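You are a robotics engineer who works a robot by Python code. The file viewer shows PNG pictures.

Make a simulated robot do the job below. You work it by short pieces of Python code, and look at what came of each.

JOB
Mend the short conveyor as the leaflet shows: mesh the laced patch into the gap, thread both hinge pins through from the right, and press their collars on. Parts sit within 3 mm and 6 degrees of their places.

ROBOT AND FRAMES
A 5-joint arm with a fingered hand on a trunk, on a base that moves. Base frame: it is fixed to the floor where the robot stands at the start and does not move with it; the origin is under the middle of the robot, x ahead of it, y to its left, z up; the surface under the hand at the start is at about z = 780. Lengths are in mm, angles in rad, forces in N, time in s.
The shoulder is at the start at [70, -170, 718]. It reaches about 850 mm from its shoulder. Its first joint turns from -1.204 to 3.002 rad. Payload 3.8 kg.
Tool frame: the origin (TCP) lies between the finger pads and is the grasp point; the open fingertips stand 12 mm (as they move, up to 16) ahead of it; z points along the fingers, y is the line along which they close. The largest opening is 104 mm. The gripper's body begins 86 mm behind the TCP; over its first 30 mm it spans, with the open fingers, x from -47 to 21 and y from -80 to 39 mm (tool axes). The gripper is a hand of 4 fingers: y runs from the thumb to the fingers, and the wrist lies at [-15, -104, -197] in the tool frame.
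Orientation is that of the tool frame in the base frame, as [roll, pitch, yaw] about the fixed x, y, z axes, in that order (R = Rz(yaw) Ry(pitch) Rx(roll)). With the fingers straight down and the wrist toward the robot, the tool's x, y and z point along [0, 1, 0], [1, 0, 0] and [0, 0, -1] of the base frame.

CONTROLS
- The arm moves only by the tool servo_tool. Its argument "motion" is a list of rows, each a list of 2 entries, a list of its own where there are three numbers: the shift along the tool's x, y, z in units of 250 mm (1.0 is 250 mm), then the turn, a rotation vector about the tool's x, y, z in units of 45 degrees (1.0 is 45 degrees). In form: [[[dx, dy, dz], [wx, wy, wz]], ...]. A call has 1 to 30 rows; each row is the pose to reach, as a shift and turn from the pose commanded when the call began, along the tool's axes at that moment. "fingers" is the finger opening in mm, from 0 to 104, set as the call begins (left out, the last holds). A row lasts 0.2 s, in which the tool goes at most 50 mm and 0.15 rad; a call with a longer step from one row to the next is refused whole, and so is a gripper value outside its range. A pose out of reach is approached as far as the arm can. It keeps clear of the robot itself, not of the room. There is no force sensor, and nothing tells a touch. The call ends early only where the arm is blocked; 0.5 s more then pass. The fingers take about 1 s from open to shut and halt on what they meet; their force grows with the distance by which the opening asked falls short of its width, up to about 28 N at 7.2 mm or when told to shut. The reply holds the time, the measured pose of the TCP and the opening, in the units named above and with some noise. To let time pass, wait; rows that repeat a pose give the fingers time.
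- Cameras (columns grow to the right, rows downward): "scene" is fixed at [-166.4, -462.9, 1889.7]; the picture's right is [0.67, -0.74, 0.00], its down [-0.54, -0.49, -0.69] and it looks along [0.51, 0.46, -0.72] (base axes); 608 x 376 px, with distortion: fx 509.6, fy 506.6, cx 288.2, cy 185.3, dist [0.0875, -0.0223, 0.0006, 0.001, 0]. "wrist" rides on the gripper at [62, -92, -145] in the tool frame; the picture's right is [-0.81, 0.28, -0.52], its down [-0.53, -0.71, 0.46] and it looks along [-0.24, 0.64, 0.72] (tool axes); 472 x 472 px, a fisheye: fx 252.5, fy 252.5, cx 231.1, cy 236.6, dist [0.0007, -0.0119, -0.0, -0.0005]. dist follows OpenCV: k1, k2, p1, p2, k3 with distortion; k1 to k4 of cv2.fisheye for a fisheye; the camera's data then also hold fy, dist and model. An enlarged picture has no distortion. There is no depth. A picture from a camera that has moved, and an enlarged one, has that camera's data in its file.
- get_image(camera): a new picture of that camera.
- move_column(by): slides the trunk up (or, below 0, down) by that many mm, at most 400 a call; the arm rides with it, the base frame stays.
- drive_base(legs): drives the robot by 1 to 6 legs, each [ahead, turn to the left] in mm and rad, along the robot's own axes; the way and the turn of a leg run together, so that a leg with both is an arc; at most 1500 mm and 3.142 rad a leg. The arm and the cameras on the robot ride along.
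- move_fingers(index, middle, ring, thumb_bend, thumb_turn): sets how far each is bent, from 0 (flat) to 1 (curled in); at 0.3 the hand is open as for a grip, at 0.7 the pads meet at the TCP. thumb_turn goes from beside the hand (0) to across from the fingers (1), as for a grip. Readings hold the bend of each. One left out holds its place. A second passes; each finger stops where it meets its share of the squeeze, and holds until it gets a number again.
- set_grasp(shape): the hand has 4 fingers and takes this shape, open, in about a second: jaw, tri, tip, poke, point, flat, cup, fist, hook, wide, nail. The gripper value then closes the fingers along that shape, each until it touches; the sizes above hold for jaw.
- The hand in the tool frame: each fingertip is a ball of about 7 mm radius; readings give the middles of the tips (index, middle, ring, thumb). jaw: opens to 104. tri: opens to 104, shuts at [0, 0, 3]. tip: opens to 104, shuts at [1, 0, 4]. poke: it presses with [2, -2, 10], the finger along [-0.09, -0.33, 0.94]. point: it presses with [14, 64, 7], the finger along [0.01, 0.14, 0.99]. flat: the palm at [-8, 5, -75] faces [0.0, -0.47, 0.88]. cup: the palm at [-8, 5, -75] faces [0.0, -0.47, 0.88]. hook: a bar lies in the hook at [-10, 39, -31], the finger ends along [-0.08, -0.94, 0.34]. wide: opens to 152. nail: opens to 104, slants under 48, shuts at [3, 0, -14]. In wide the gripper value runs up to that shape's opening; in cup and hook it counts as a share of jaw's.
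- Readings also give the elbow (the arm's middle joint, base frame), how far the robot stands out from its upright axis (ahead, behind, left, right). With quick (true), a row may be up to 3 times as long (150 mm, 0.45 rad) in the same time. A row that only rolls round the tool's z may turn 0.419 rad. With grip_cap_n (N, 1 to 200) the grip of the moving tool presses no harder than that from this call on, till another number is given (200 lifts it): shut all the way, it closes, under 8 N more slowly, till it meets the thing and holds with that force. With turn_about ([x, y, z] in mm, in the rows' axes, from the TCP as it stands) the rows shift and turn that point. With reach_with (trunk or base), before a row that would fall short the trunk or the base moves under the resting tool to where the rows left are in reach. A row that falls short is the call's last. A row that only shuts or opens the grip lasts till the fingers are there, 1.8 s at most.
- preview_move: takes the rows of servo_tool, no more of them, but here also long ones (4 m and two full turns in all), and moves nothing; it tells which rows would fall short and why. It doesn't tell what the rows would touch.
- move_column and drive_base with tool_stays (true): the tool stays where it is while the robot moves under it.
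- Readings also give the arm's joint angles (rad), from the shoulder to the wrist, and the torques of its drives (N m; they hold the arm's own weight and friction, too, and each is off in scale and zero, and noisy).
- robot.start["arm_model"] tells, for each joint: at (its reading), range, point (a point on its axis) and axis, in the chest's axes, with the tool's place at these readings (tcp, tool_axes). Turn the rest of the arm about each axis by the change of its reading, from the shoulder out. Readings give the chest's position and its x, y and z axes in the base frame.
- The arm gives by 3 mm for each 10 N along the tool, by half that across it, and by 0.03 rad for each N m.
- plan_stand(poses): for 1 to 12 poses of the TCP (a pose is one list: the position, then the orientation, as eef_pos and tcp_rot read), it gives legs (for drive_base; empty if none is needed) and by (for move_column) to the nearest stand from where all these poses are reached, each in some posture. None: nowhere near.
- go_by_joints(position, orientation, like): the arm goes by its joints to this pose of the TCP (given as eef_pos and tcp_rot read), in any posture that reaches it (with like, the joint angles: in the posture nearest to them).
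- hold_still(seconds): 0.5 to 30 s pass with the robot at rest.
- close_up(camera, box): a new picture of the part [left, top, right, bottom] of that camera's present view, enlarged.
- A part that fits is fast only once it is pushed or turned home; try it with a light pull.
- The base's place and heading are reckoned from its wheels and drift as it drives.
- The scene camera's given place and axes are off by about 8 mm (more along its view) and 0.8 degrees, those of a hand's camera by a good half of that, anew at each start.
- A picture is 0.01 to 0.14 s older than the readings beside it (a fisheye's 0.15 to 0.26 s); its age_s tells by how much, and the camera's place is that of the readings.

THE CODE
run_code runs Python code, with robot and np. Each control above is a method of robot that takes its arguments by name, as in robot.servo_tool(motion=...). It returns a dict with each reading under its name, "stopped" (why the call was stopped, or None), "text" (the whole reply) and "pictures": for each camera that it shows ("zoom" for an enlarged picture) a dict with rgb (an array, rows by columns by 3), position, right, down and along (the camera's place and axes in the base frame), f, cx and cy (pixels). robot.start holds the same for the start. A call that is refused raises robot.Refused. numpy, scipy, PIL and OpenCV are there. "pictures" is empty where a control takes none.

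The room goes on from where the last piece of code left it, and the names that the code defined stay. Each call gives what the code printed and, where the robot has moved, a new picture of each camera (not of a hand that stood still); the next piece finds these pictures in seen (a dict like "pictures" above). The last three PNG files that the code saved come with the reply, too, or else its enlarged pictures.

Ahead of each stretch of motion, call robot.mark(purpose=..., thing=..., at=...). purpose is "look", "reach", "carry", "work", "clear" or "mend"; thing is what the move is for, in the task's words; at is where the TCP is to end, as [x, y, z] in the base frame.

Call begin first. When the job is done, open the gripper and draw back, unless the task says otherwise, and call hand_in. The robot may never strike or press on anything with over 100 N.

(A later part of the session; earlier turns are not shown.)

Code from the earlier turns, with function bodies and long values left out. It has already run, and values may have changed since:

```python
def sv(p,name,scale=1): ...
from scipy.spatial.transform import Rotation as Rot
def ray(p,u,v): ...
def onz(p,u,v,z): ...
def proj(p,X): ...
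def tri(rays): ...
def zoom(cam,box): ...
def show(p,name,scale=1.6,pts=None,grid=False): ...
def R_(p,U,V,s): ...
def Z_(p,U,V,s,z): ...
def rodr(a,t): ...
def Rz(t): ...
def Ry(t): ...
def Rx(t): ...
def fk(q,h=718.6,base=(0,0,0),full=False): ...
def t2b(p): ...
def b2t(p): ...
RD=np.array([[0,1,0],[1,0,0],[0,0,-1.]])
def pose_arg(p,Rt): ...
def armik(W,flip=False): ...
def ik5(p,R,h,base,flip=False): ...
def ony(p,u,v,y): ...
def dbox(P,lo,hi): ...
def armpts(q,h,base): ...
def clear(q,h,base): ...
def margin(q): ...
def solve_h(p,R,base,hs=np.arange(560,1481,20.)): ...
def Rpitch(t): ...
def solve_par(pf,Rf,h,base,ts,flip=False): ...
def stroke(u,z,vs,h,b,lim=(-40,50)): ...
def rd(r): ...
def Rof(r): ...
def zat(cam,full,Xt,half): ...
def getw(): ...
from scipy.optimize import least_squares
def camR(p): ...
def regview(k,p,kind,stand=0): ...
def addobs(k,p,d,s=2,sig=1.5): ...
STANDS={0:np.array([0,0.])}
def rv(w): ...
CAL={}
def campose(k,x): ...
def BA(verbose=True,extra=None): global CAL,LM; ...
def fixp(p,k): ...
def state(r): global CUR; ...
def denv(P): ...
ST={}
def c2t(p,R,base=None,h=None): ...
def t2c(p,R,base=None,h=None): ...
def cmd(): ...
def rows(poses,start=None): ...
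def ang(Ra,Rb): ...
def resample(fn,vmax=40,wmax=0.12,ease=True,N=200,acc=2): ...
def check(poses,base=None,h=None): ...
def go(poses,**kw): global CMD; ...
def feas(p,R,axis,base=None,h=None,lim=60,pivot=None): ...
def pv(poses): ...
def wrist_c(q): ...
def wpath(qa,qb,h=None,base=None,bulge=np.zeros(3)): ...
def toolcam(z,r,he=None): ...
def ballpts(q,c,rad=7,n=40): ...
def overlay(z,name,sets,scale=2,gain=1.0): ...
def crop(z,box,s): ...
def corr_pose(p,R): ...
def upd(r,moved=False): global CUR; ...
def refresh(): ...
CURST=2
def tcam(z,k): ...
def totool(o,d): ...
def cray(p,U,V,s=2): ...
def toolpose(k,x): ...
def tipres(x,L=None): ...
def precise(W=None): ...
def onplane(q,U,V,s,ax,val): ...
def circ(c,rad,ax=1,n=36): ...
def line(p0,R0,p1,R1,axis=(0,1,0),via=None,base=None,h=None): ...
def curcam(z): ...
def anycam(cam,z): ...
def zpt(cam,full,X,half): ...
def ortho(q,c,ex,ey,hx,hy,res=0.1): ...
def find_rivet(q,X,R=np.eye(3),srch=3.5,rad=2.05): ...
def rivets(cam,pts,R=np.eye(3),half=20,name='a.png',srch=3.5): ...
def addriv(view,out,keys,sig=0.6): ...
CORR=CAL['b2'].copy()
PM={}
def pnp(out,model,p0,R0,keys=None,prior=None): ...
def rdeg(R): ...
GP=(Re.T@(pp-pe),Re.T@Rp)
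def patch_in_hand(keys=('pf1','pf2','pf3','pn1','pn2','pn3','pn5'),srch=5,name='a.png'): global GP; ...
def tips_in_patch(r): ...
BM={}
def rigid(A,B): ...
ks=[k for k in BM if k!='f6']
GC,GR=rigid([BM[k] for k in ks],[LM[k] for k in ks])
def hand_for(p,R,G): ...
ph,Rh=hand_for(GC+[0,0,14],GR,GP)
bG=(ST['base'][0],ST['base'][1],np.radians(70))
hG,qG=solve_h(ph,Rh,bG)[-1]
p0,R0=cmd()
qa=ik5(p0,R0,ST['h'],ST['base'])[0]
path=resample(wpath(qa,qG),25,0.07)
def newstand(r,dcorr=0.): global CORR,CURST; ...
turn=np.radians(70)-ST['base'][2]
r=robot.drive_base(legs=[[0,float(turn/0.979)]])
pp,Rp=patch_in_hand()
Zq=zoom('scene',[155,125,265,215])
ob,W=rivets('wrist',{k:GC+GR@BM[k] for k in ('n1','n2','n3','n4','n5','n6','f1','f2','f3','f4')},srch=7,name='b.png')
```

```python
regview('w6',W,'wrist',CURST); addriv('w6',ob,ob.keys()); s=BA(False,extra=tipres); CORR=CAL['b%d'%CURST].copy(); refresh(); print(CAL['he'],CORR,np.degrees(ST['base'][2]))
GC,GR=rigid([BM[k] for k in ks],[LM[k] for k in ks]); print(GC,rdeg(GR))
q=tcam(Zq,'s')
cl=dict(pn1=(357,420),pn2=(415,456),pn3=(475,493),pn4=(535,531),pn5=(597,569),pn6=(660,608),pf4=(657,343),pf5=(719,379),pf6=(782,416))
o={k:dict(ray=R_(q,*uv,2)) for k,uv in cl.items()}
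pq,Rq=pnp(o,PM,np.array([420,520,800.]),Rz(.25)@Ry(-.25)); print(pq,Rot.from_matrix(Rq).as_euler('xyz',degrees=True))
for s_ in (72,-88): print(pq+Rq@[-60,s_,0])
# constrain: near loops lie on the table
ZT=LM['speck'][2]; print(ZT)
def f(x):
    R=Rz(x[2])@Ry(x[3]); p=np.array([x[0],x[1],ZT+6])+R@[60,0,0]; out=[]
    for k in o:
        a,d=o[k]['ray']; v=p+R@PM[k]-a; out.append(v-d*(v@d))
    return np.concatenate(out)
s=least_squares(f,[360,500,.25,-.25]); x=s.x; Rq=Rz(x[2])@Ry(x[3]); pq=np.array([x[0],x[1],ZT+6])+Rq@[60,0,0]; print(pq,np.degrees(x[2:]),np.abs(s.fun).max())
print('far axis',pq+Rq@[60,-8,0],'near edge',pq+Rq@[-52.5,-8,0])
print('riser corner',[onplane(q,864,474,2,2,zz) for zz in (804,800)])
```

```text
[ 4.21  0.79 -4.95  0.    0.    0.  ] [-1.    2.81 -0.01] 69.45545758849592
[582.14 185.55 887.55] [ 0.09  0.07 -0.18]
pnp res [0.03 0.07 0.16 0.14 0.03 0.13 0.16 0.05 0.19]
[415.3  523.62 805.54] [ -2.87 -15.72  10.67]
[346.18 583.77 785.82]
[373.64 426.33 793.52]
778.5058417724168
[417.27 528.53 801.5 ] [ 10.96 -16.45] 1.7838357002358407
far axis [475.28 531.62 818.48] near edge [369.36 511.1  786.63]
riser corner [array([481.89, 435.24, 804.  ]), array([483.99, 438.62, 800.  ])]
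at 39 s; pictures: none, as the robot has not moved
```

```python
pq,Rq=pnp(o,PM,np.array([420,520,800.]),Rz(.25)@Ry(-.25)); 
o_,d_=R_(q,560,450,2); pq=pq+d_*((ZT+6-(pq+Rq@[-60,78,0])[2])/d_[2]); print(pq)
# tips at contact (tool frame), wide shape, opening ~118
TC=np.array([[6.1,66.3,-1.3],[-11,61,2.9],[-28.3,66.3,-3.8],[0,-66.5,-2.0]])
def grasp_patch(pq,Rq,dth=-1.0,dfi=-2.0):
    # hand in patch frame: thumb at (-60,-8,dth), index/ring mean at (72.7,-24,dfi), ring level with index
    A=np.array([TC[3],TC[0],TC[2]]); B=np.array([[-60,-8,dth],[72.7,-6.8,dfi-0.3],[72.7,-41.2,dfi+0.3]])
    t,R=rigid(A,B); t=t+B[0]-(t+R@A[0]); return pq+Rq@t,Rq@R,t,R
PP,RG,t_,R_h=grasp_patch(pq,Rq); print(t_,rdeg(R_h@RD.T),t_+TC@R_h.T); print(PP,rdeg(RG@RD.T))
for be in range(85,135,5):
    b=(ST['base'][0],ST['base'][1],np.radians(be)); print(be,[(round(h),q_,round(clear(q_,h,b))) for h,q_ in solve_h(PP,RG,b) if margin(q_)>0])
```

```text
pnp res [0.03 0.07 0.16 0.14 0.03 0.13 0.16 0.05 0.19]
[415.76 524.56 804.52]
[  6.45 -10.2   -3.47] [ 3.15  0.35 -2.  ] [[ 72.93  -6.49  -2.31]
 [ 67.01 -23.14  -7.4 ]
 [ 71.73 -40.96  -1.69]
 [-60.    -8.    -1.  ]]
[424.57 515.67 803.42] [  1.99 -15.31   8.65]
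85 []
90 []
95 []
100 []
105 [(1124, array([ 0.04,  0.91,  1.89, -1.99,  1.62]), -33)]
110 [(1215, array([-0.16,  0.89,  1.73, -1.78,  1.83]), 49)]
115 [(1277, array([-0.26,  0.87,  1.57, -1.62,  1.96]), 80)]
120 [(1325, array([-0.33,  0.84,  1.42, -1.48,  2.07]), 80)]
125 [(1365, array([-0.36,  0.8 ,  1.25, -1.35,  2.15]), 80)]
130 [(1400, array([-0.37,  0.76,  1.07, -1.22,  2.21]), 80)]
at 39 s; pictures: none, as the robot has not moved
```

```python
robot.mark(purpose='mend',thing='laced patch',at=[float(x) for x in t2b(PP)])
bP=(ST['base'][0],ST['base'][1],np.radians(117)); hP,qP=solve_h(PP,RG,bP)[-1]; print(hP,qP)
r=robot.set_grasp(shape='wide'); upd(r)
p0,R0=cmd(); qa=ik5(p0,R0,ST['h'],ST['base'])[0]
path=resample(wpath(qa,qP),40,0.12); check(path); print(np.array([p for p,R in path])[[0,len(path)//2,-1]])
r=go(path)
turn=np.radians(117)-ST['base'][2]
r=robot.drive_base(legs=[[0,float(turn/0.985)]]); newstand(r,-0.0125*turn); print(r['stopped'],np.degrees(ST['base'][2]),precise()[0])
if not r['stopped']:
    r=robot.move_column(by=float(hP+45-ST['h'])); upd(r); print(precise()[0]-PP)
    oq,W=rivets('wrist',{k:pq+Rq@PM[k] for k in ('pf1','pf2','pf3','pf4','pn1','pn2','pn3','pn5','pn6')},Rq,srch=8)
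    p2,R2=pnp(oq,PM,pq,Rq); print(p2-pq,rdeg(R2@Rq.T))
```

```text
1297.1478627379256 [-0.29  0.86  1.51 -1.56  2.01]
rows 9 max res 0.0001 min margin 0.44 min clear 132
[[590.33 190.55 976.51]
 [636.07 101.35 966.16]
 [664.31  35.22 965.89]]
t 42.4 at [664.21  38.29 964.4 ] err [-0.12  3.15 -1.49] rot err [0.42 0.01 0.14] gap 151.9
None 117.26476277745877 [419.98 518.13 966.7 ]
[-4.26  2.1  46.08]
pnp res [0.04 0.03 0.02 0.01 0.05 0.02 0.03 0.03 0.02]
[-1.7  -2.06  2.48] [ 0.04 -0.1  -0.02]
at 47 s; pictures: scene, wrist, a.png
```

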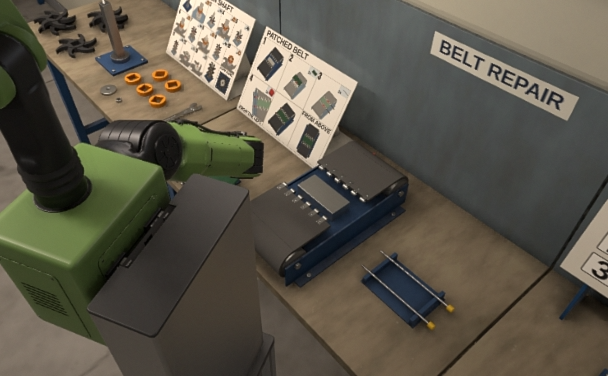

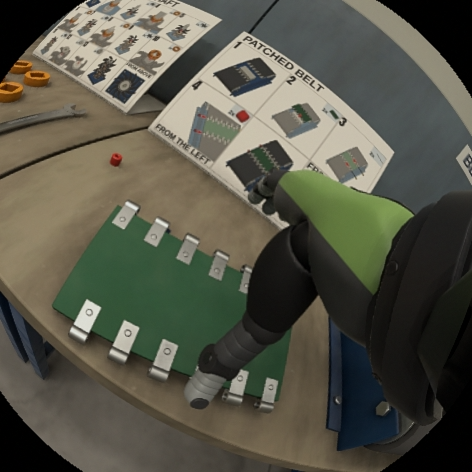

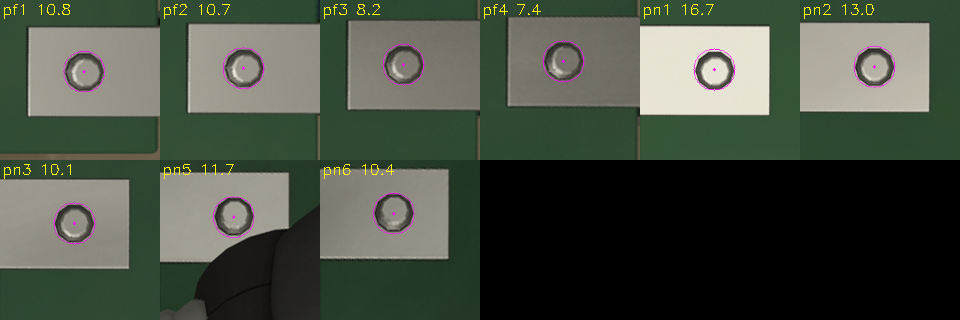

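```python
pq,Rq=p2,R2; print(LM['col1'])
PP,RG,_,_=grasp_patch(pq,Rq,dth=-1.5,dfi=-2.5)
def aim(p,R):
    """command that should give true pose (p,R), from the present offset between true and commanded pose"""
    pe,Re=precise(); p0,R0=cmd(); return p-(pe-p0),(R0@Re.T)@R
pa,Ra=aim(PP,RG); hP,qP=solve_h(pa,Ra,ST['base'])[-1]; dz=ST['h']-hP; print(dz)
r=go([(pa+[0,0,dz],Ra)])
pe,Re=precise(); print(pe-PP,rdeg(Re@RG.T))
r=robot.move_column(by=float(PP[2]-pe[2])); upd(r)
oq,W=rivets('wrist',{k:pq+Rq@PM[k] for k in ('pf1','pf2','pf3','pf4','pn1','pn2','pn3','pn5','pn6')},Rq,srch=4)
p2,R2=pnp(oq,PM,pq,Rq); print(p2-pq,rdeg(R2@Rq.T))
pe,Re=precise(); print('tips at contact would be',(pe+TC@Re.T-p2)@R2)
```

```text
[548.32 708.07 793.64]
43.368354533742604
t 48.3 at [424.16 514.21 849.1 ] err [-1.76  1.32  0.92] rot err [0.26 0.18 0.03] gap 151.9
[ 2.08 -0.52 43.5 ] [-0.03 -0.15 -0.12]
pnp res [0.03 0.03 0.02 0.06 0.01 0.03 0.02 0.07 0.03]
[-1.16 -0.1   0.53] [-0.03  0.04  0.07]
tips at contact would be [[ 73.66  -6.97  -2.81]
 [ 67.7  -23.62  -7.89]
 [ 72.37 -41.43  -2.14]
 [-59.28  -8.12  -1.78]]
at 49 s; pictures: scene, wrist, a.png
```

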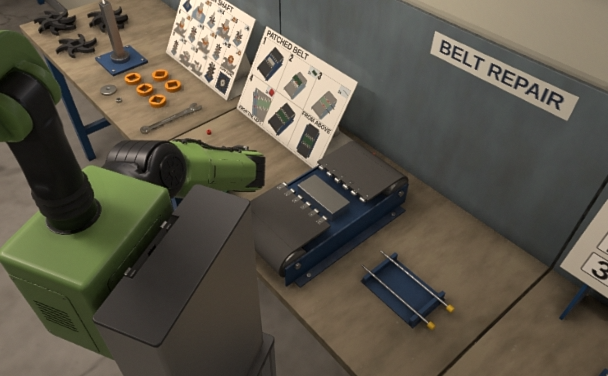

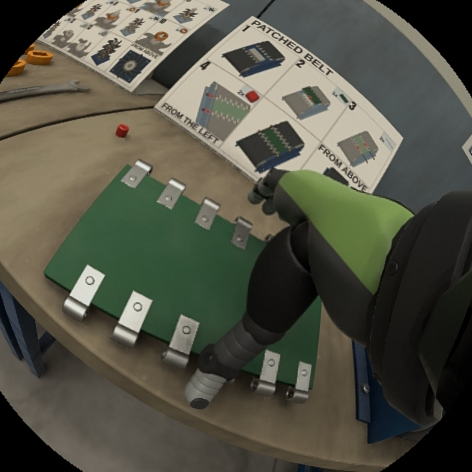

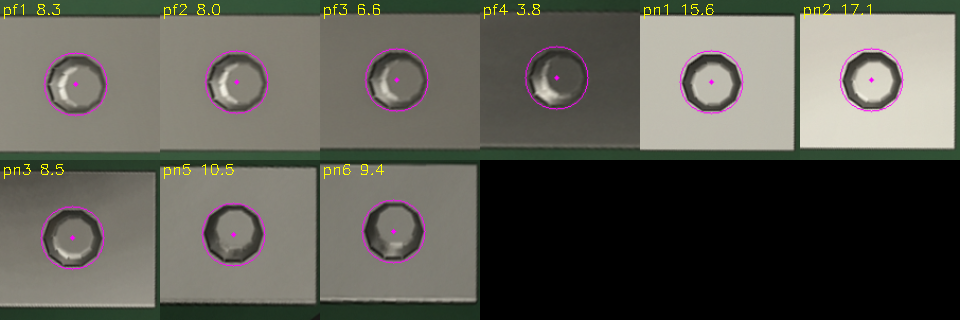

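```python
pq,Rq=p2,R2; pe,Re=precise(); GP=(Re.T@(pq-pe),Re.T@Rq)
def grip(w,n=1,**kw):
    r=robot.servo_tool(motion=[[[0,0,0],[0,0,0]]]*n,fingers=w,**kw); upd(r); print('t',r['time_s'],'gap',r['finger_gap'],r['shape'],r['fingertips'],r['bend'],r['stopped']); return r
r=grip(107,3)
pp,Rp=patch_in_hand(); print(tips_in_patch(r))
show(zoom('wrist',[160,320,260,420]),'b.png',1.5); show(zoom('wrist',[215,170,305,260]),'c.png',1.5)
```

```text
t 51.1 gap 111.2 wide [[5.8, 61.0, 1.7], [-10.6, 56.5, 4.2], [-26.2, 63.1, -1.6], [0.2, -68.0, -3.6]] [0.28, 0.32, 0.28, 0.0, 0.97] None
pnp res [0.02 0.05 0.03 0.06 0.08 0.05 0.04]
moved in hand [-2.42  0.13 -1.77] [-0.11  2.9  -0.07]
[[ 71.24  -7.51  -1.14]
 [ 66.3  -23.6   -4.62]
 [ 72.09 -39.68   0.73]
 [-57.98  -8.65  -1.98]]
at 51 s; pictures: scene, wrist, a.png, b.png, c.png
```

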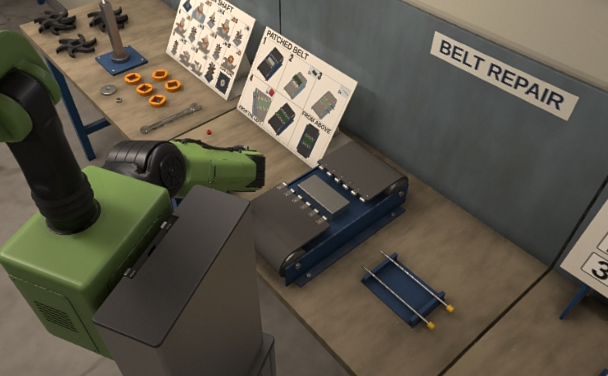

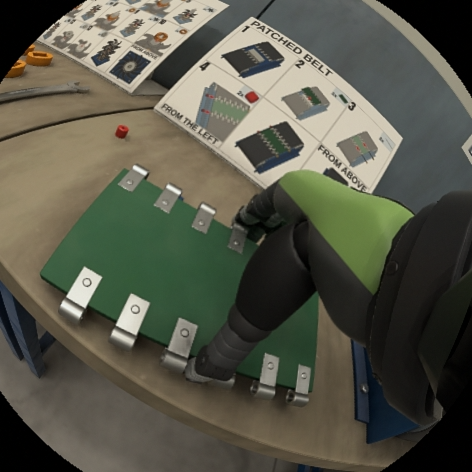

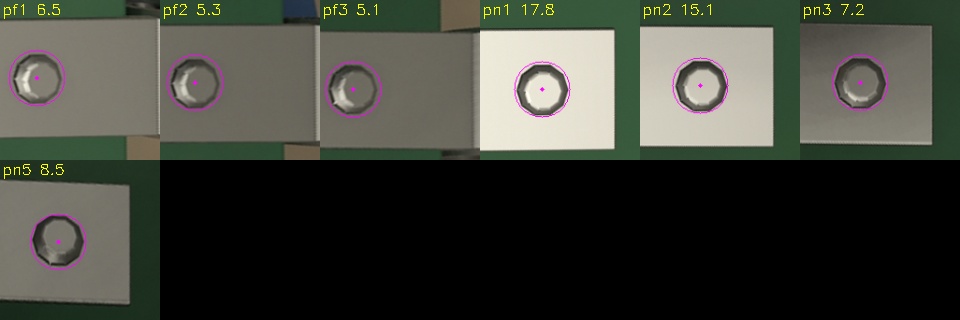

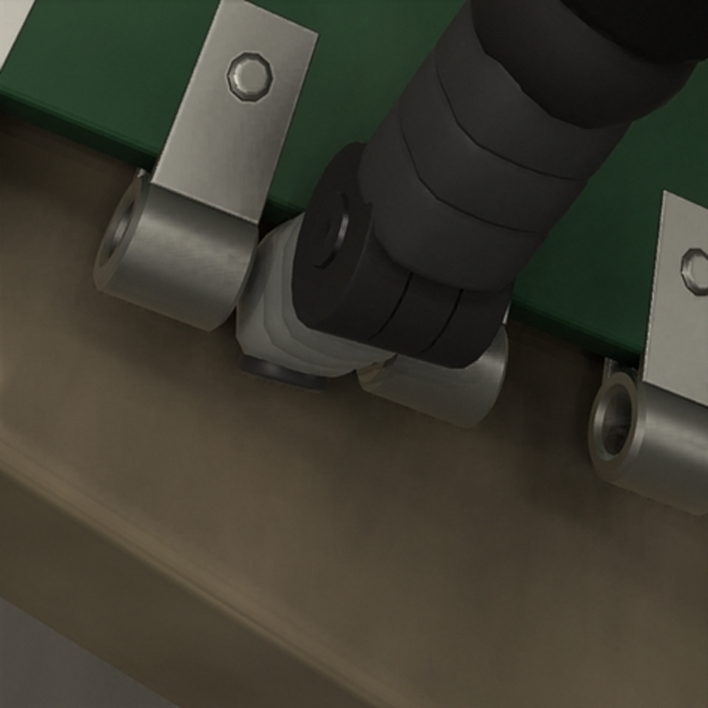

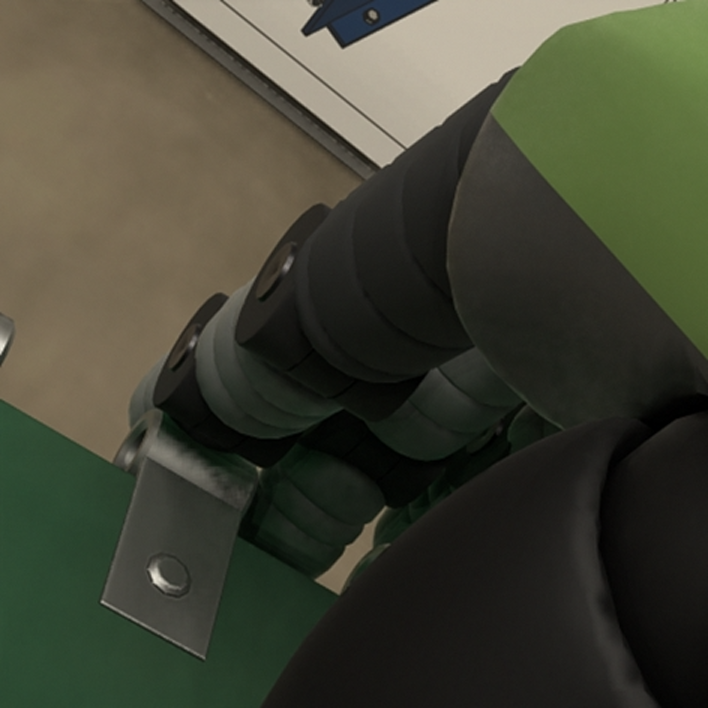

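```python
robot.mark(purpose='carry',thing='laced patch',at=[float(x) for x in t2b([588,176,897])])
r=robot.move_column(by=25); upd(r); print(r['fingertips'],r['finger_gap'])
pp,Rp=patch_in_hand(); print(pp,rdeg(Rp)); print(tips_in_patch(r))
```

```text
[[6.3, 59.6, 1.6], [-10.5, 59.6, 3.5], [-27.1, 60.0, 0.2], [-0.4, -61.9, 0.6]] 105.5
pnp res [0.5  4.06 1.66 2.65 0.25 2.31 4.95]
moved in hand [ 6.75  3.11 -7.7 ] [1.9  5.68 0.54]
[418.68 525.62 821.58] [ 1.35 -7.75 10.6 ]
[[ 63.55  -8.66  14.28]
 [ 63.25 -25.46  12.42]
 [ 62.63 -42.05  15.76]
 [-57.08 -11.34  -1.5 ]]
at 52 s; pictures: scene, wrist, a.png
```

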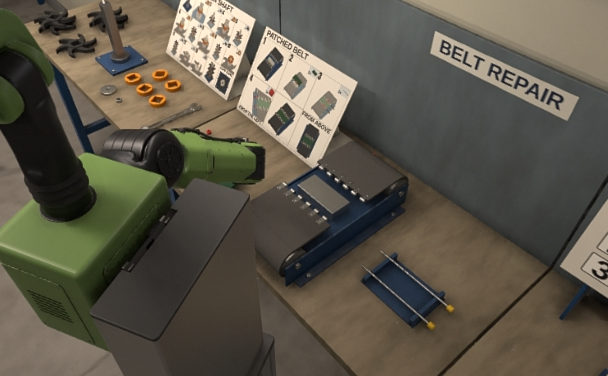

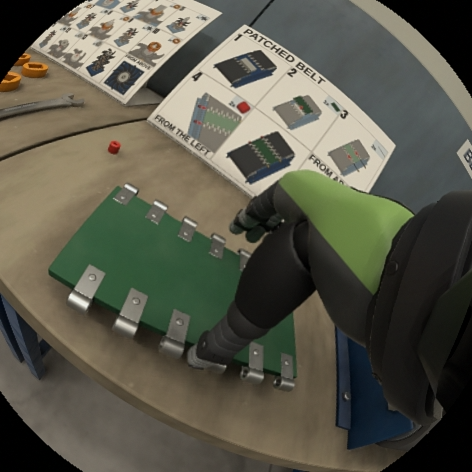

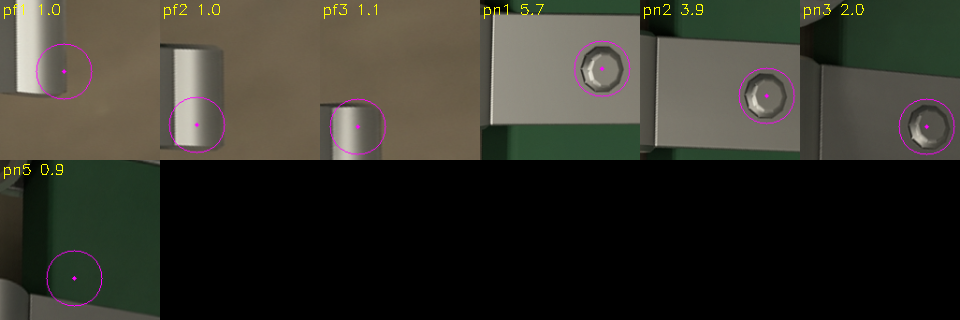

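```python
r=robot.hold_still(seconds=0.5); upd(r); print(r['fingertips'],r['finger_gap'])
W=getw()['pictures']['wrist']; Za=zoom('wrist',[40,170,240,370]); show(Za,'b.png',2); Zb=zoom('wrist',[150,230,330,410]); show(Zb,'c.png',2); show(W,'a.png',2)
```

```text
[[6.3, 59.6, 1.6], [-10.8, 60.8, 2.7], [-27.1, 60.0, 0.2], [-0.2, -60.8, 0.2]] 106.6
at 53 s; pictures: scene, wrist, b.png, c.png, a.png
```

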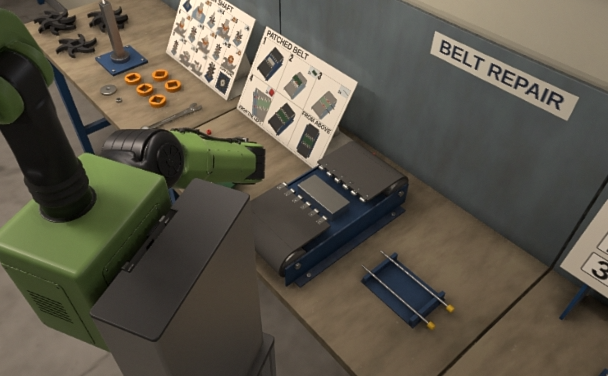

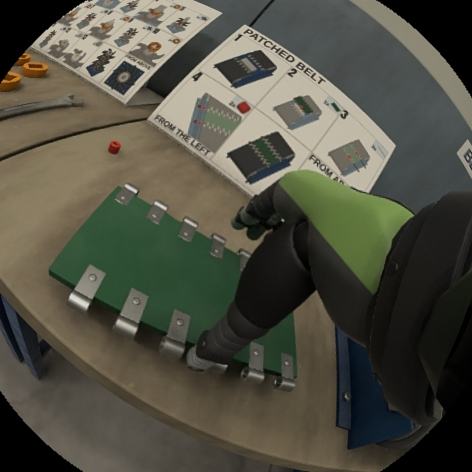

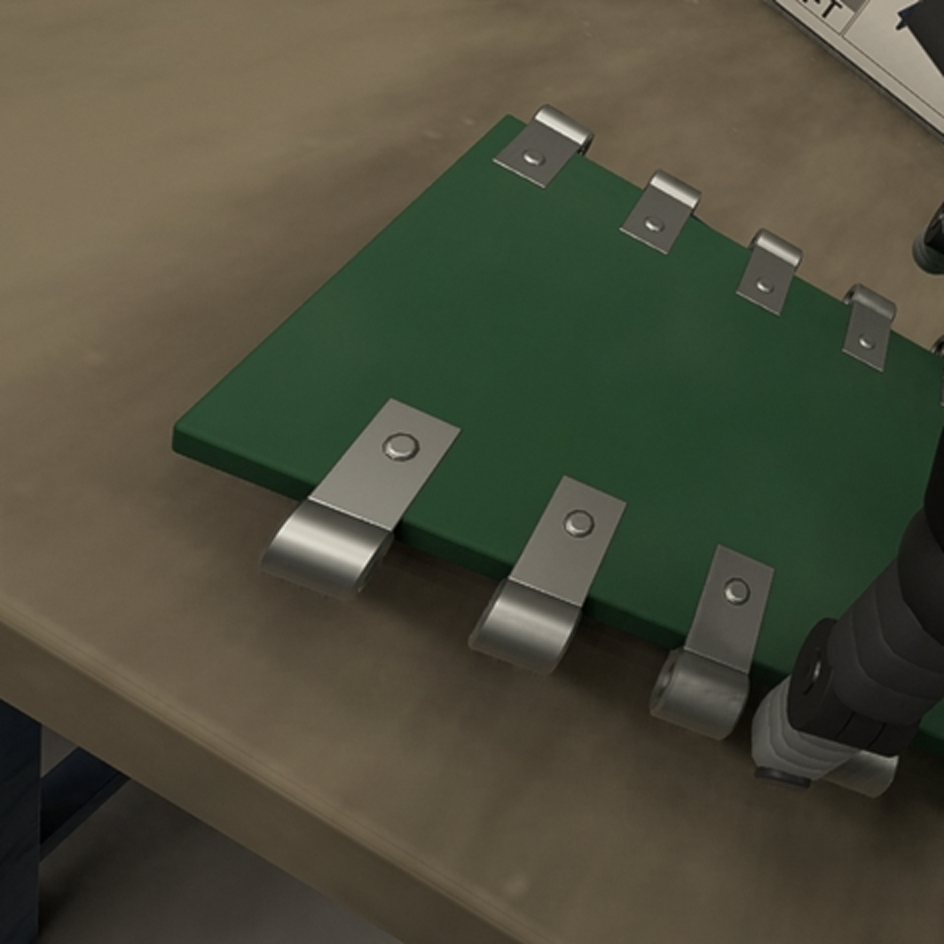

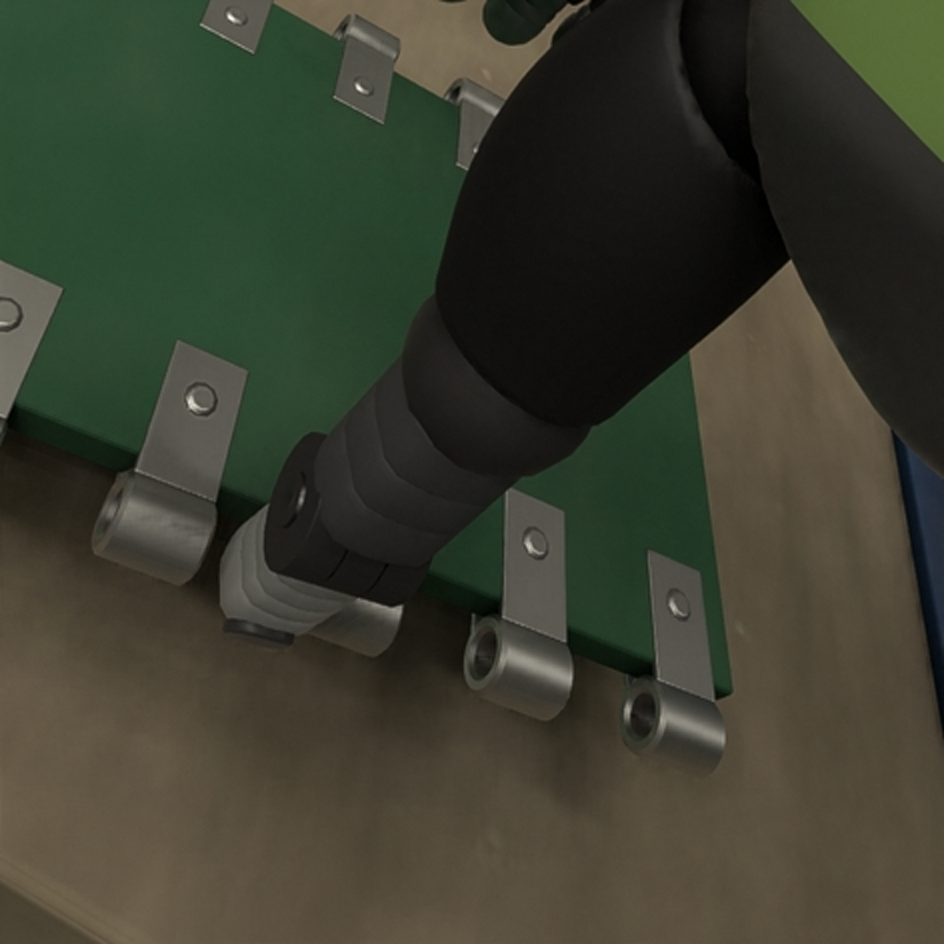

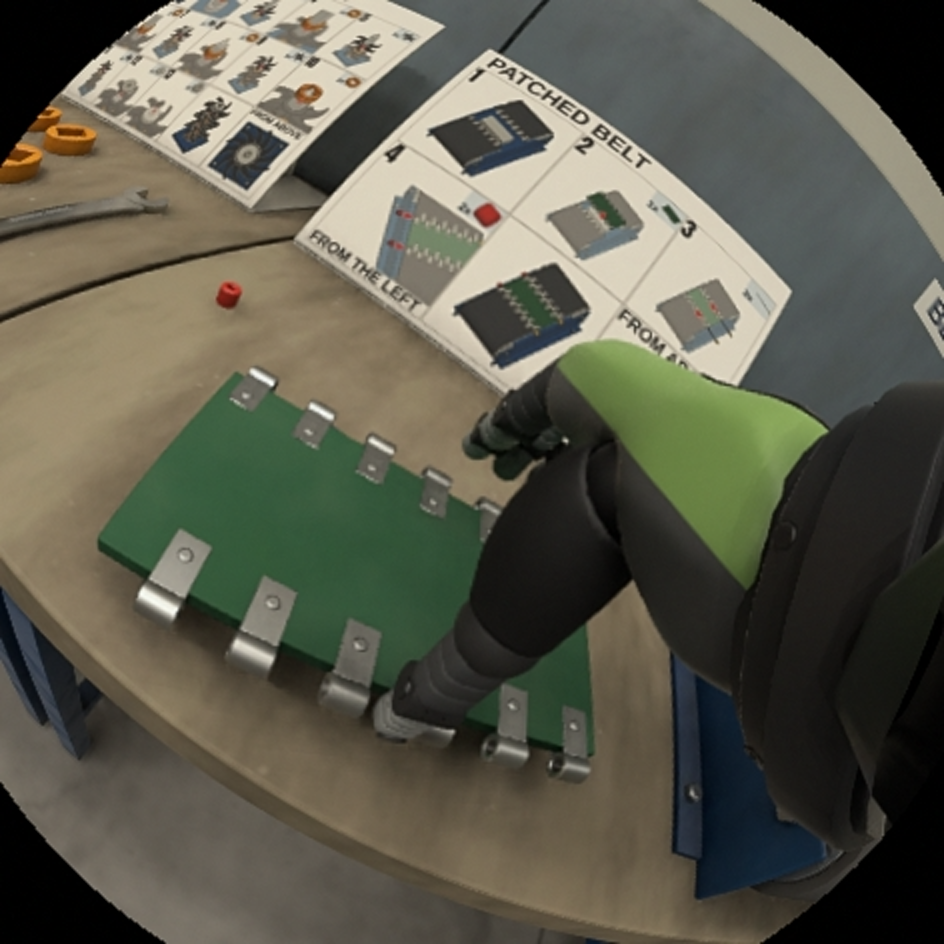

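```python
qa_=curcam(Za); qb_=curcam(Zb)
o={k:dict(ray=R_(qa_,*uv,2)) for k,uv in dict(pf1=(534,158),pf2=(654,224),pf3=(765,285),pf4=(867,342),pn1=(401,446),pn2=(579,523),pn3=(736,591)).items()}
o.update({k:dict(ray=R_(qb_,*uv,2)) for k,uv in dict(pn5=(536,542),pn6=(679,604)).items()})
p2,R2=pnp(o,PM,pq,Rz(.19))
oq,W=rivets('wrist',{k:p2+R2@PM[k] for k in ('pf1','pf2','pf3','pf4','pn1','pn2','pn3','pn5','pn6')},R2,srch=3)
pq,Rq=pnp(oq,PM,p2,R2); print(pq,Rot.from_matrix(Rq).as_euler('xyz',degrees=True))
pe,Re=precise(); print((pe+np.array(r['fingertips'])@Re.T-pq)@Rq)
```

```text
pnp res [0.04 0.09 0.08 0.15 0.04 0.06 0.1  0.07 0.03]
pnp res [0.02 0.03 0.02 0.   0.05 0.04 0.05 0.03 0.02]
[425.94 527.09 808.15] [-0.29 -2.05 12.17]
[[ 54.28 -10.34  34.59]
 [ 54.68 -27.48  33.5 ]
 [ 52.34 -43.7   35.45]
 [-63.18  -9.34   7.33]]
at 53 s; pictures: a.png
```

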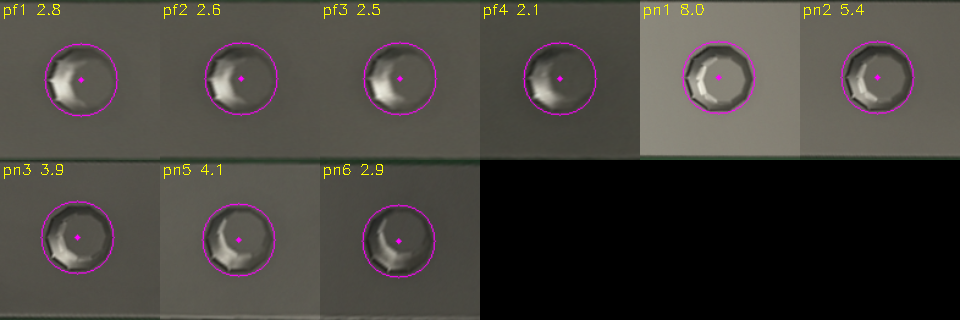

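```python
TC=np.array([[6.3,59.6,1.8],[-10.8,60.8,2.7],[-27.3,59.6,0.2],[-0.2,-60.0,0.8]])
def grasp_patch(pq,Rq,dth=-2.5,dfi=-3.0):
    A=np.array([TC[3],TC[0],TC[2]]); B=np.array([[-60,-8,dth],[59.5,8.8,dfi-0.3],[59.5,-24.8,dfi+0.3]])
    # keep the contact line on the gap centres
    a=(A[1]+A[2])/2-A[0]; b=(B[1]+B[2])/2-B[0]
    R=Rot.align_vectors([b,B[1]-B[2]],[a,A[1]-A[2]],weights=[np.inf,1])[0].as_matrix()
    t=(B[0]+b/2)-R@(A[0]+a/2); return pq+Rq@t,Rq@R,t,R
PP,RG,t_,R_h=grasp_patch(pq,Rq); print(t_,rdeg(R_h@RD.T),t_+TC@R_h.T); print(PP,rdeg(RG@RD.T),ST['h'])
print([(round(h),q_,round(clear(q_,h,ST['base']))) for h,q_ in solve_h(PP,RG,ST['base'],np.arange(900,1489,12.)) if margin(q_)>0])
```

```text
[-0.51 -2.68 -1.69] [1.73 0.07 4.92] [[ 58.33   8.75  -3.29]
 [ 60.99  -8.14  -4.71]
 [ 61.21 -24.75  -2.71]
 [-60.27  -8.    -2.5 ]]
[426.08 524.37 806.46] [ 1.56 -1.82 17.11] 1323.4
[(1438, array([-0.08,  0.67,  0.9 , -0.93,  1.77]), 95)]
at 53 s; pictures: none, as the robot has not moved
```

```python
robot.mark(purpose='mend',thing='laced patch',at=[float(x) for x in t2b(PP)])
r=robot.move_column(by=float(1468-ST['h'])); upd(r)
pa,Ra=aim(PP,RG); hP,qP=solve_h(pa,Ra,ST['base'],np.arange(1200,1489,12.))[-1]; print(hP,ST['h'])
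p0,R0=cmd(); qa=ik5(p0,R0,ST['h'],ST['base'])[0]
path=resample(wpath(qa,qP),30,0.1); check(path)
r=go(path,fingers=113); print(r['fingertips'],r['bend'])
r=robot.move_fingers(middle=0.05); upd(r); print(r['fingertips'],r['bend'])
oq,W=rivets('wrist',{k:pq+Rq@PM[k] for k in ('pf1','pf2','pf3','pf4','pn1','pn2','pn3','pn5','pn6')},Rq,srch=7)
p2,R2=pnp(oq,PM,pq,Rq); print(p2-pq,rdeg(R2@Rq.T))
pe,Re=precise(W); print((pe+np.array(r['fingertips'])@Re.T-p2)@R2)
```

```text
1438.7678346807593 1468.4
rows 7 max res 0.0001 min margin 0.47 min clear 125
t 56.7 at [425.93 525.4  835.  ] err [-2.34  0.76 -0.99] rot err [0.21 0.08 0.18] gap 112.2
[[6.3, 59.6, 1.6], [-10.4, 64.0, 1.4], [-26.6, 63.6, -2.1], [0.2, -64.0, -1.3]] [0.29, 0.28, 0.27, 0.17, 0.97]
[[6.3, 59.6, 1.6], [-10.5, 94.3, -10.3], [-26.6, 63.6, -2.1], [0.2, -64.0, -1.3]] [0.29, 0.09, 0.27, 0.05, 0.99]
pnp res [0.05 0.01 0.04 0.06 0.05 0.03 0.02 0.01 0.05]
[-0.17 -0.03 -0.38] [-0.03  0.01 -0.12]
[[ 59.5   10.07  27.08]
 [ 95.55  -3.96  38.57]
 [ 66.38 -22.44  29.82]
 [-63.08  -6.95  29.5 ]]
at 58 s; pictures: scene, wrist, a.png
```

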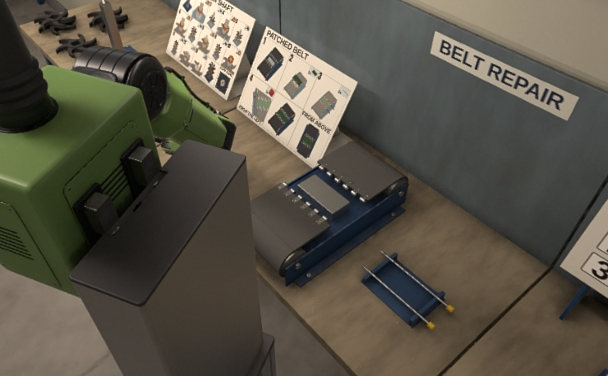

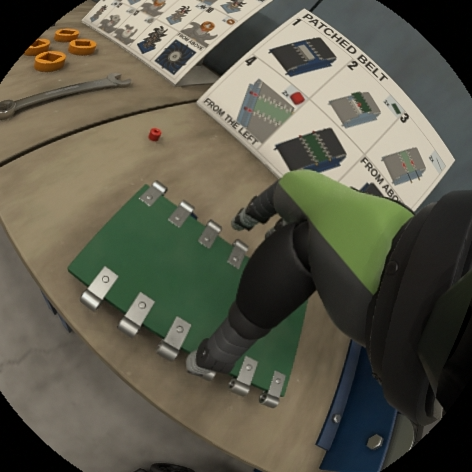

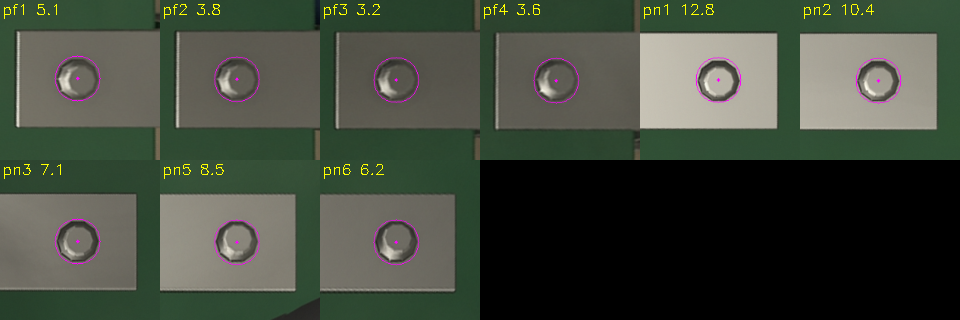

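```python
r=robot.move_fingers(index=0.24); upd(r); print(r['fingertips'],r['bend'])
oq,W=rivets('wrist',{k:p2+R2@PM[k] for k in ('pf1','pf2','pf3','pf4','pn1','pn2','pn3','pn5','pn6')},R2,srch=3)
pq,Rq=pnp(oq,PM,p2,R2); pe,Re=precise(W)
T=(pe+np.array(r['fingertips'])@Re.T-pq)@Rq; print(T)
Tc=(pe+TC@Re.T-pq)@Rq; dz=Tc[[0,2,3],2].mean()+2.9; print(dz); print(T+Rq.T@[0,0,-dz]); print(Tc+Rq.T@[0,0,-dz])
z=zoom('wrist',[160,320,240,400]); q=toolcam(z,None); overlay(z,'b.png',[(q,ballpts(q,r['fingertips'][3],7.6),(255,0,255))],gain=1.5)
z=zoom('wrist',[215,175,295,255]); q=toolcam(z,None); overlay(z,'c.png',[(q,sum([ballpts(q,c,6.7) for c in r['fingertips']],[]),(255,0,255))],gain=1.5)
```

```text
[[7.0, 65.5, 0.3], [-10.4, 99.6, -14.0], [-26.6, 63.6, -2.1], [0.2, -64.0, -1.3]] [0.25, 0.05, 0.27, 0.06, 1.0]
pnp res [0.06 0.03 0.04 0.09 0.03 0.03 0.05 0.06 0.03]
[[ 65.28  11.33  28.41]
 [100.78  -3.44  42.26]
 [ 66.33 -22.36  29.81]
 [-63.13  -6.83  29.53]]
30.158239860290667
[[ 64.2   11.5   -1.73]
 [ 99.7   -3.27  12.12]
 [ 65.25 -22.2   -0.33]
 [-64.21  -6.66  -0.61]]
[[ 58.38  10.33  -3.26]
 [ 61.07  -6.57  -4.67]
 [ 61.33 -23.18  -2.66]
 [-60.19  -6.65  -2.72]]
at 59 s; pictures: scene, wrist, a.png, b.png, c.png
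```

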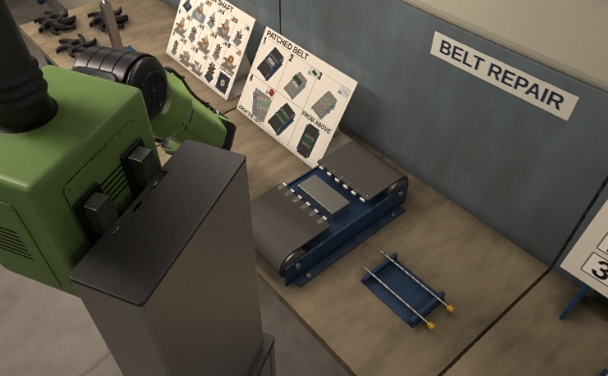

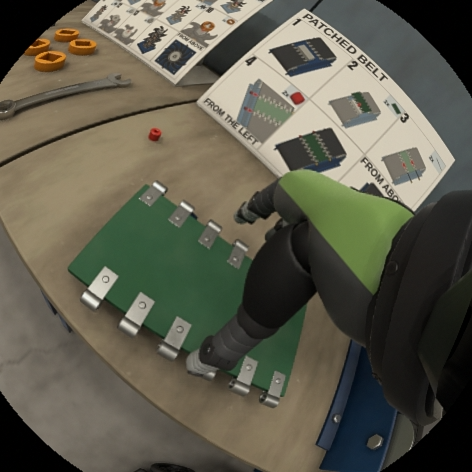

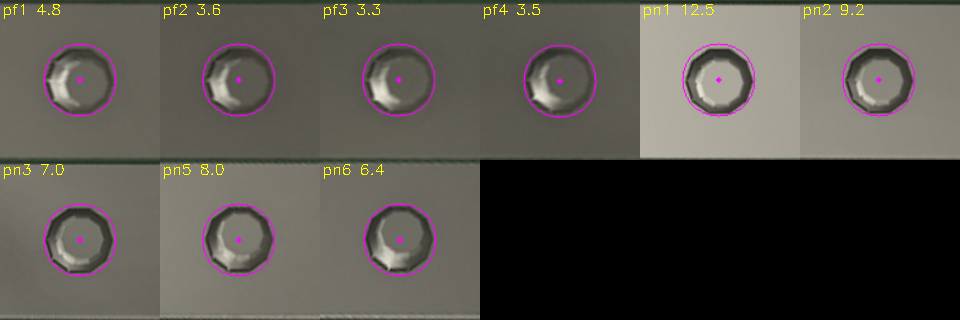

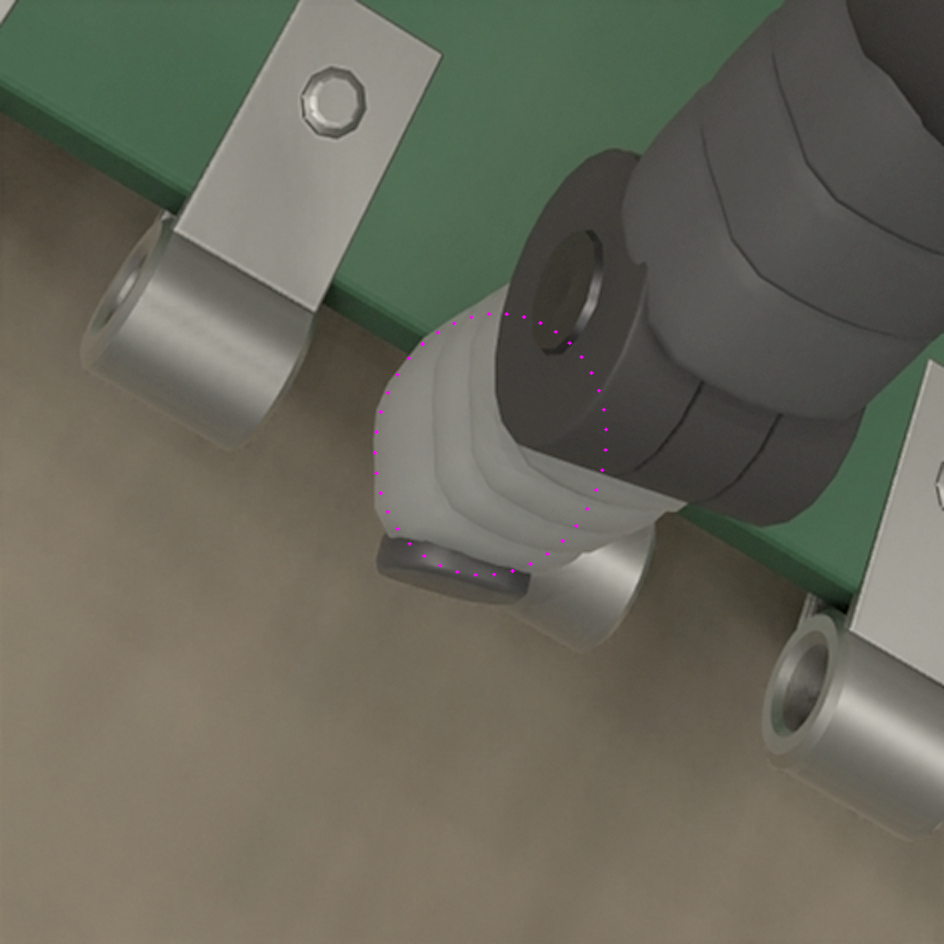

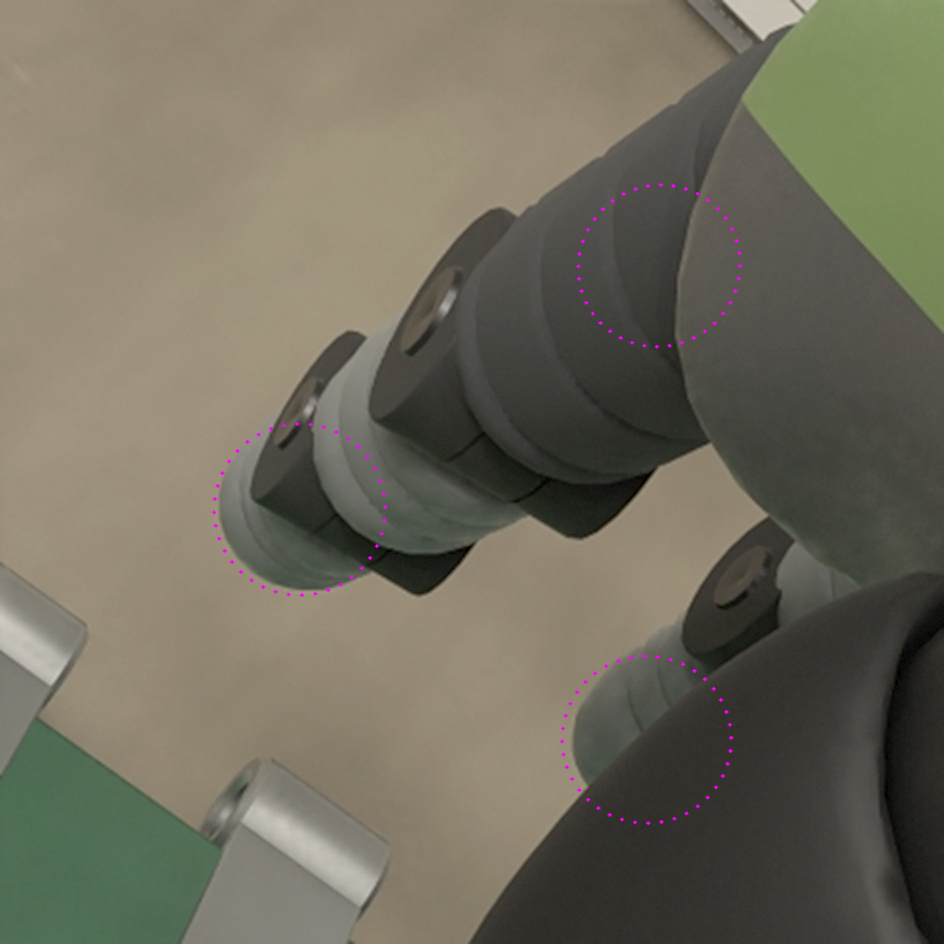

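```python
def nudge(d,w=(0,0,0),axis=(0,1,0),pivot=None,n=1,**kw):
    p0,R0=cmd(); pv_=p0 if pivot is None else np.array(pivot,float); out=[]
    for i in range(1,n+1):
        Rw=rv(np.radians(np.array(w,float))*i/n); dd=np.array(d,float)*i/n
        f=feas(pv_+Rw@(p0-pv_)+dd,Rw@R0,axis,pivot=pv_+dd); out.append(f[:2])
    print('slack turn',round(np.degrees(f[2]),2)); return go(out,**kw)
r=nudge(Rq@[0,-2.0,0])
def look_patch(srch=3):
    global pq,Rq
    oq,W=rivets('wrist',{k:pq+Rq@PM[k] for k in ('pf1','pf2','pf3','pf4','pn1','pn2','pn3','pn5','pn6')},Rq,srch=srch)
    p2,R2=pnp(oq,PM,pq,Rq); print('patch moved',p2-pq,rdeg(R2@Rq.T)); pq,Rq=p2,R2; pe,Re=precise(W)
    return pe,Re,(pe+np.array(CUR['fingertips'])@Re.T-pq)@Rq
pe,Re,T=look_patch(); Tc=(pe+TC@Re.T-pq)@Rq; dz=Tc[[0,2,3],2].mean()+2.9; Tn=T+Rq.T@[0,0,-dz]; print(dz,Tn)
if abs(Tn[3,1]+8)<1.5 and abs(Tn[0,1]-8)<2.8:
    r=robot.move_column(by=float(-dz)); upd(r); pe,Re,T=look_patch(); print(T)
```

```text
slack turn -0.07
t 59.4 at [426.31 523.94 835.2 ] err [-2.55  1.09 -0.8 ] rot err [0.28 0.12 0.18] gap 115.3
pnp res [0.01 0.04 0.04 0.01 0.01 0.   0.   0.   0.  ]
patch moved [-0.23 -1.85 -1.74] [-0.03  0.09 -0.  ]
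30.094032156941186 [[ 64.18  11.43  -1.73]
 [ 99.68  -3.34  12.1 ]
 [ 65.23 -22.27  -0.35]
 [-64.23  -6.75  -0.6 ]]
at 59 s; pictures: scene, wrist, a.png
```

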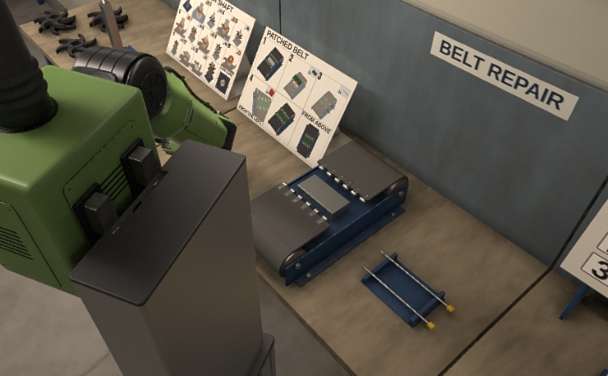

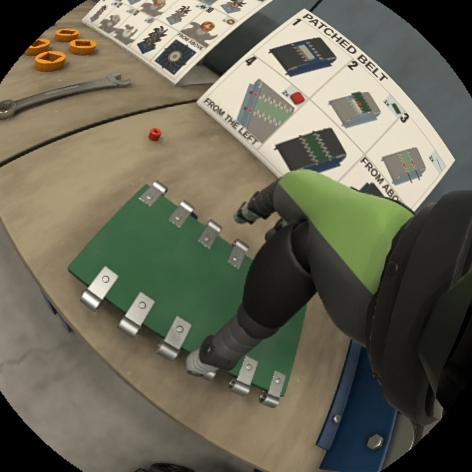

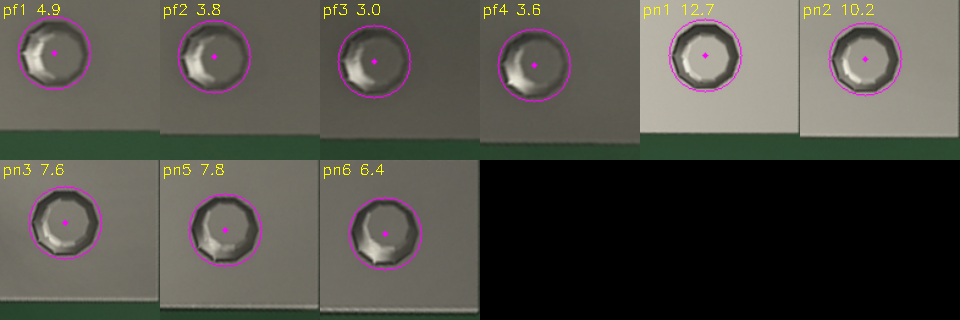

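```python
def settle():
    r=robot.hold_still(seconds=0.5); upd(r); return r
r=settle()
pe,Re,T=look_patch(4); Tc=(pe+TC@Re.T-pq)@Rq; dz=Tc[[0,2,3],2].mean()+2.9; Tn=T+Rq.T@[0,0,-dz]; print(dz,Tn)
if abs(Tn[3,1]+8)<1.5 and abs(Tn[0,1]-8)<2.8:
    r=robot.move_column(by=float(-dz)); upd(r); r=settle(); pe,Re,T=look_patch(); print(T)
```

```text
pnp res [0.01 0.05 0.05 0.07 0.06 0.06 0.05 0.03 0.03]
patch moved [-0.34  1.29  0.27] [-0.    0.03 -0.01]
29.932449286586568 [[ 64.36  10.12  -1.71]
 [ 99.86  -4.63  12.15]
 [ 65.42 -23.57  -0.32]
 [-64.04  -8.08  -0.65]]
pnp res [0.13 0.06 0.06 0.17 0.01 0.07 0.01 0.09 0.09]
patch moved [1.07 0.81 1.96] [-0.03  0.13  0.07]
[[ 64.87  10.37  -1.25]
 [100.33  -4.37  12.73]
 [ 65.92 -23.32   0.18]
 [-63.53  -7.8   -0.54]]
at 61 s; pictures: scene, wrist, a.png
```

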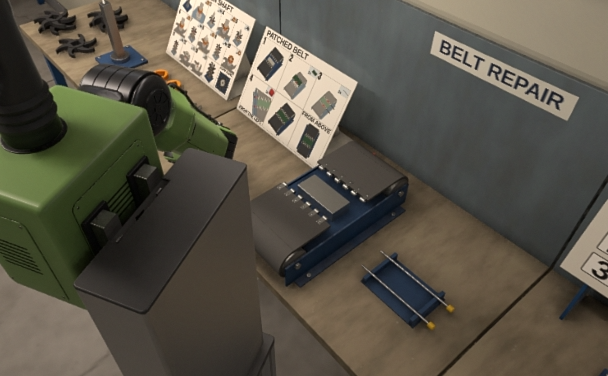

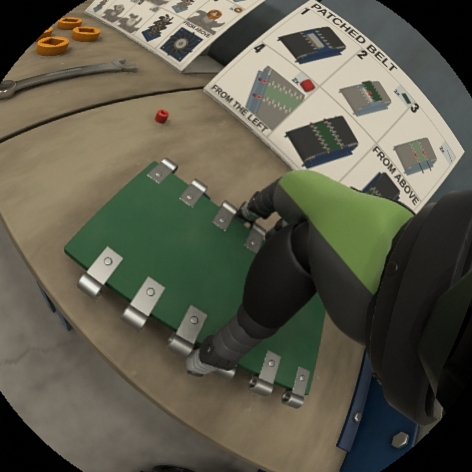

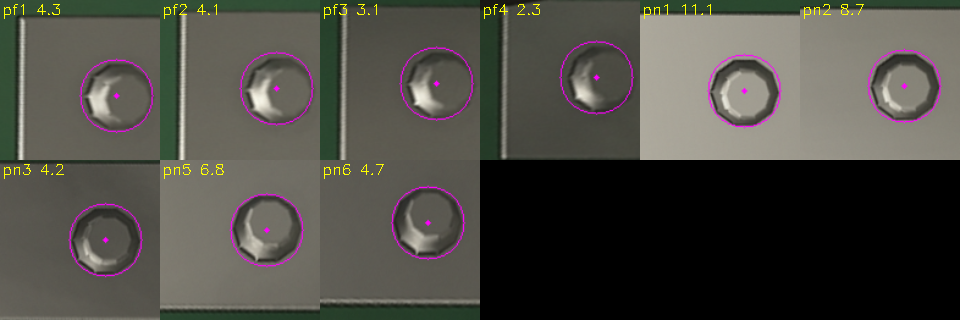

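```python
GP=(Re.T@(pq-pe),Re.T@Rq)
r=robot.move_fingers(index=0.45,ring=0.45,thumb_bend=0.45,thumb_turn=0.97); upd(r); print(r['fingertips'],r['bend'])
r=settle(); print(r['fingertips'],r['bend'],r['finger_gap'])
pp,Rp=patch_in_hand(); print(tips_in_patch(r))
```

```text
[[5.5, 58.6, 2.0], [-10.4, 99.6, -14.0], [-29.2, 50.2, 2.2], [8.6, -63.7, -0.4]] [0.3, 0.05, 0.37, 0.04, 0.94]
[[5.8, 59.3, 2.7], [-10.4, 99.6, -14.0], [-29.2, 50.2, 2.2], [7.1, -62.9, 0.3]] [0.3, 0.05, 0.37, 0.04, 0.95] 107.1
pnp res [0.43 0.03 0.54 0.14 0.18 0.55 3.82]
moved in hand [-3.79  1.14  1.73] [-0.61  1.25 -3.6 ]
[[ 61.79  10.72  -4.02]
 [103.64   0.11  13.33]
 [ 58.05 -25.25  -4.96]
 [-59.24  -6.36  -5.25]]
at 63 s; pictures: scene, wrist, a.png
```

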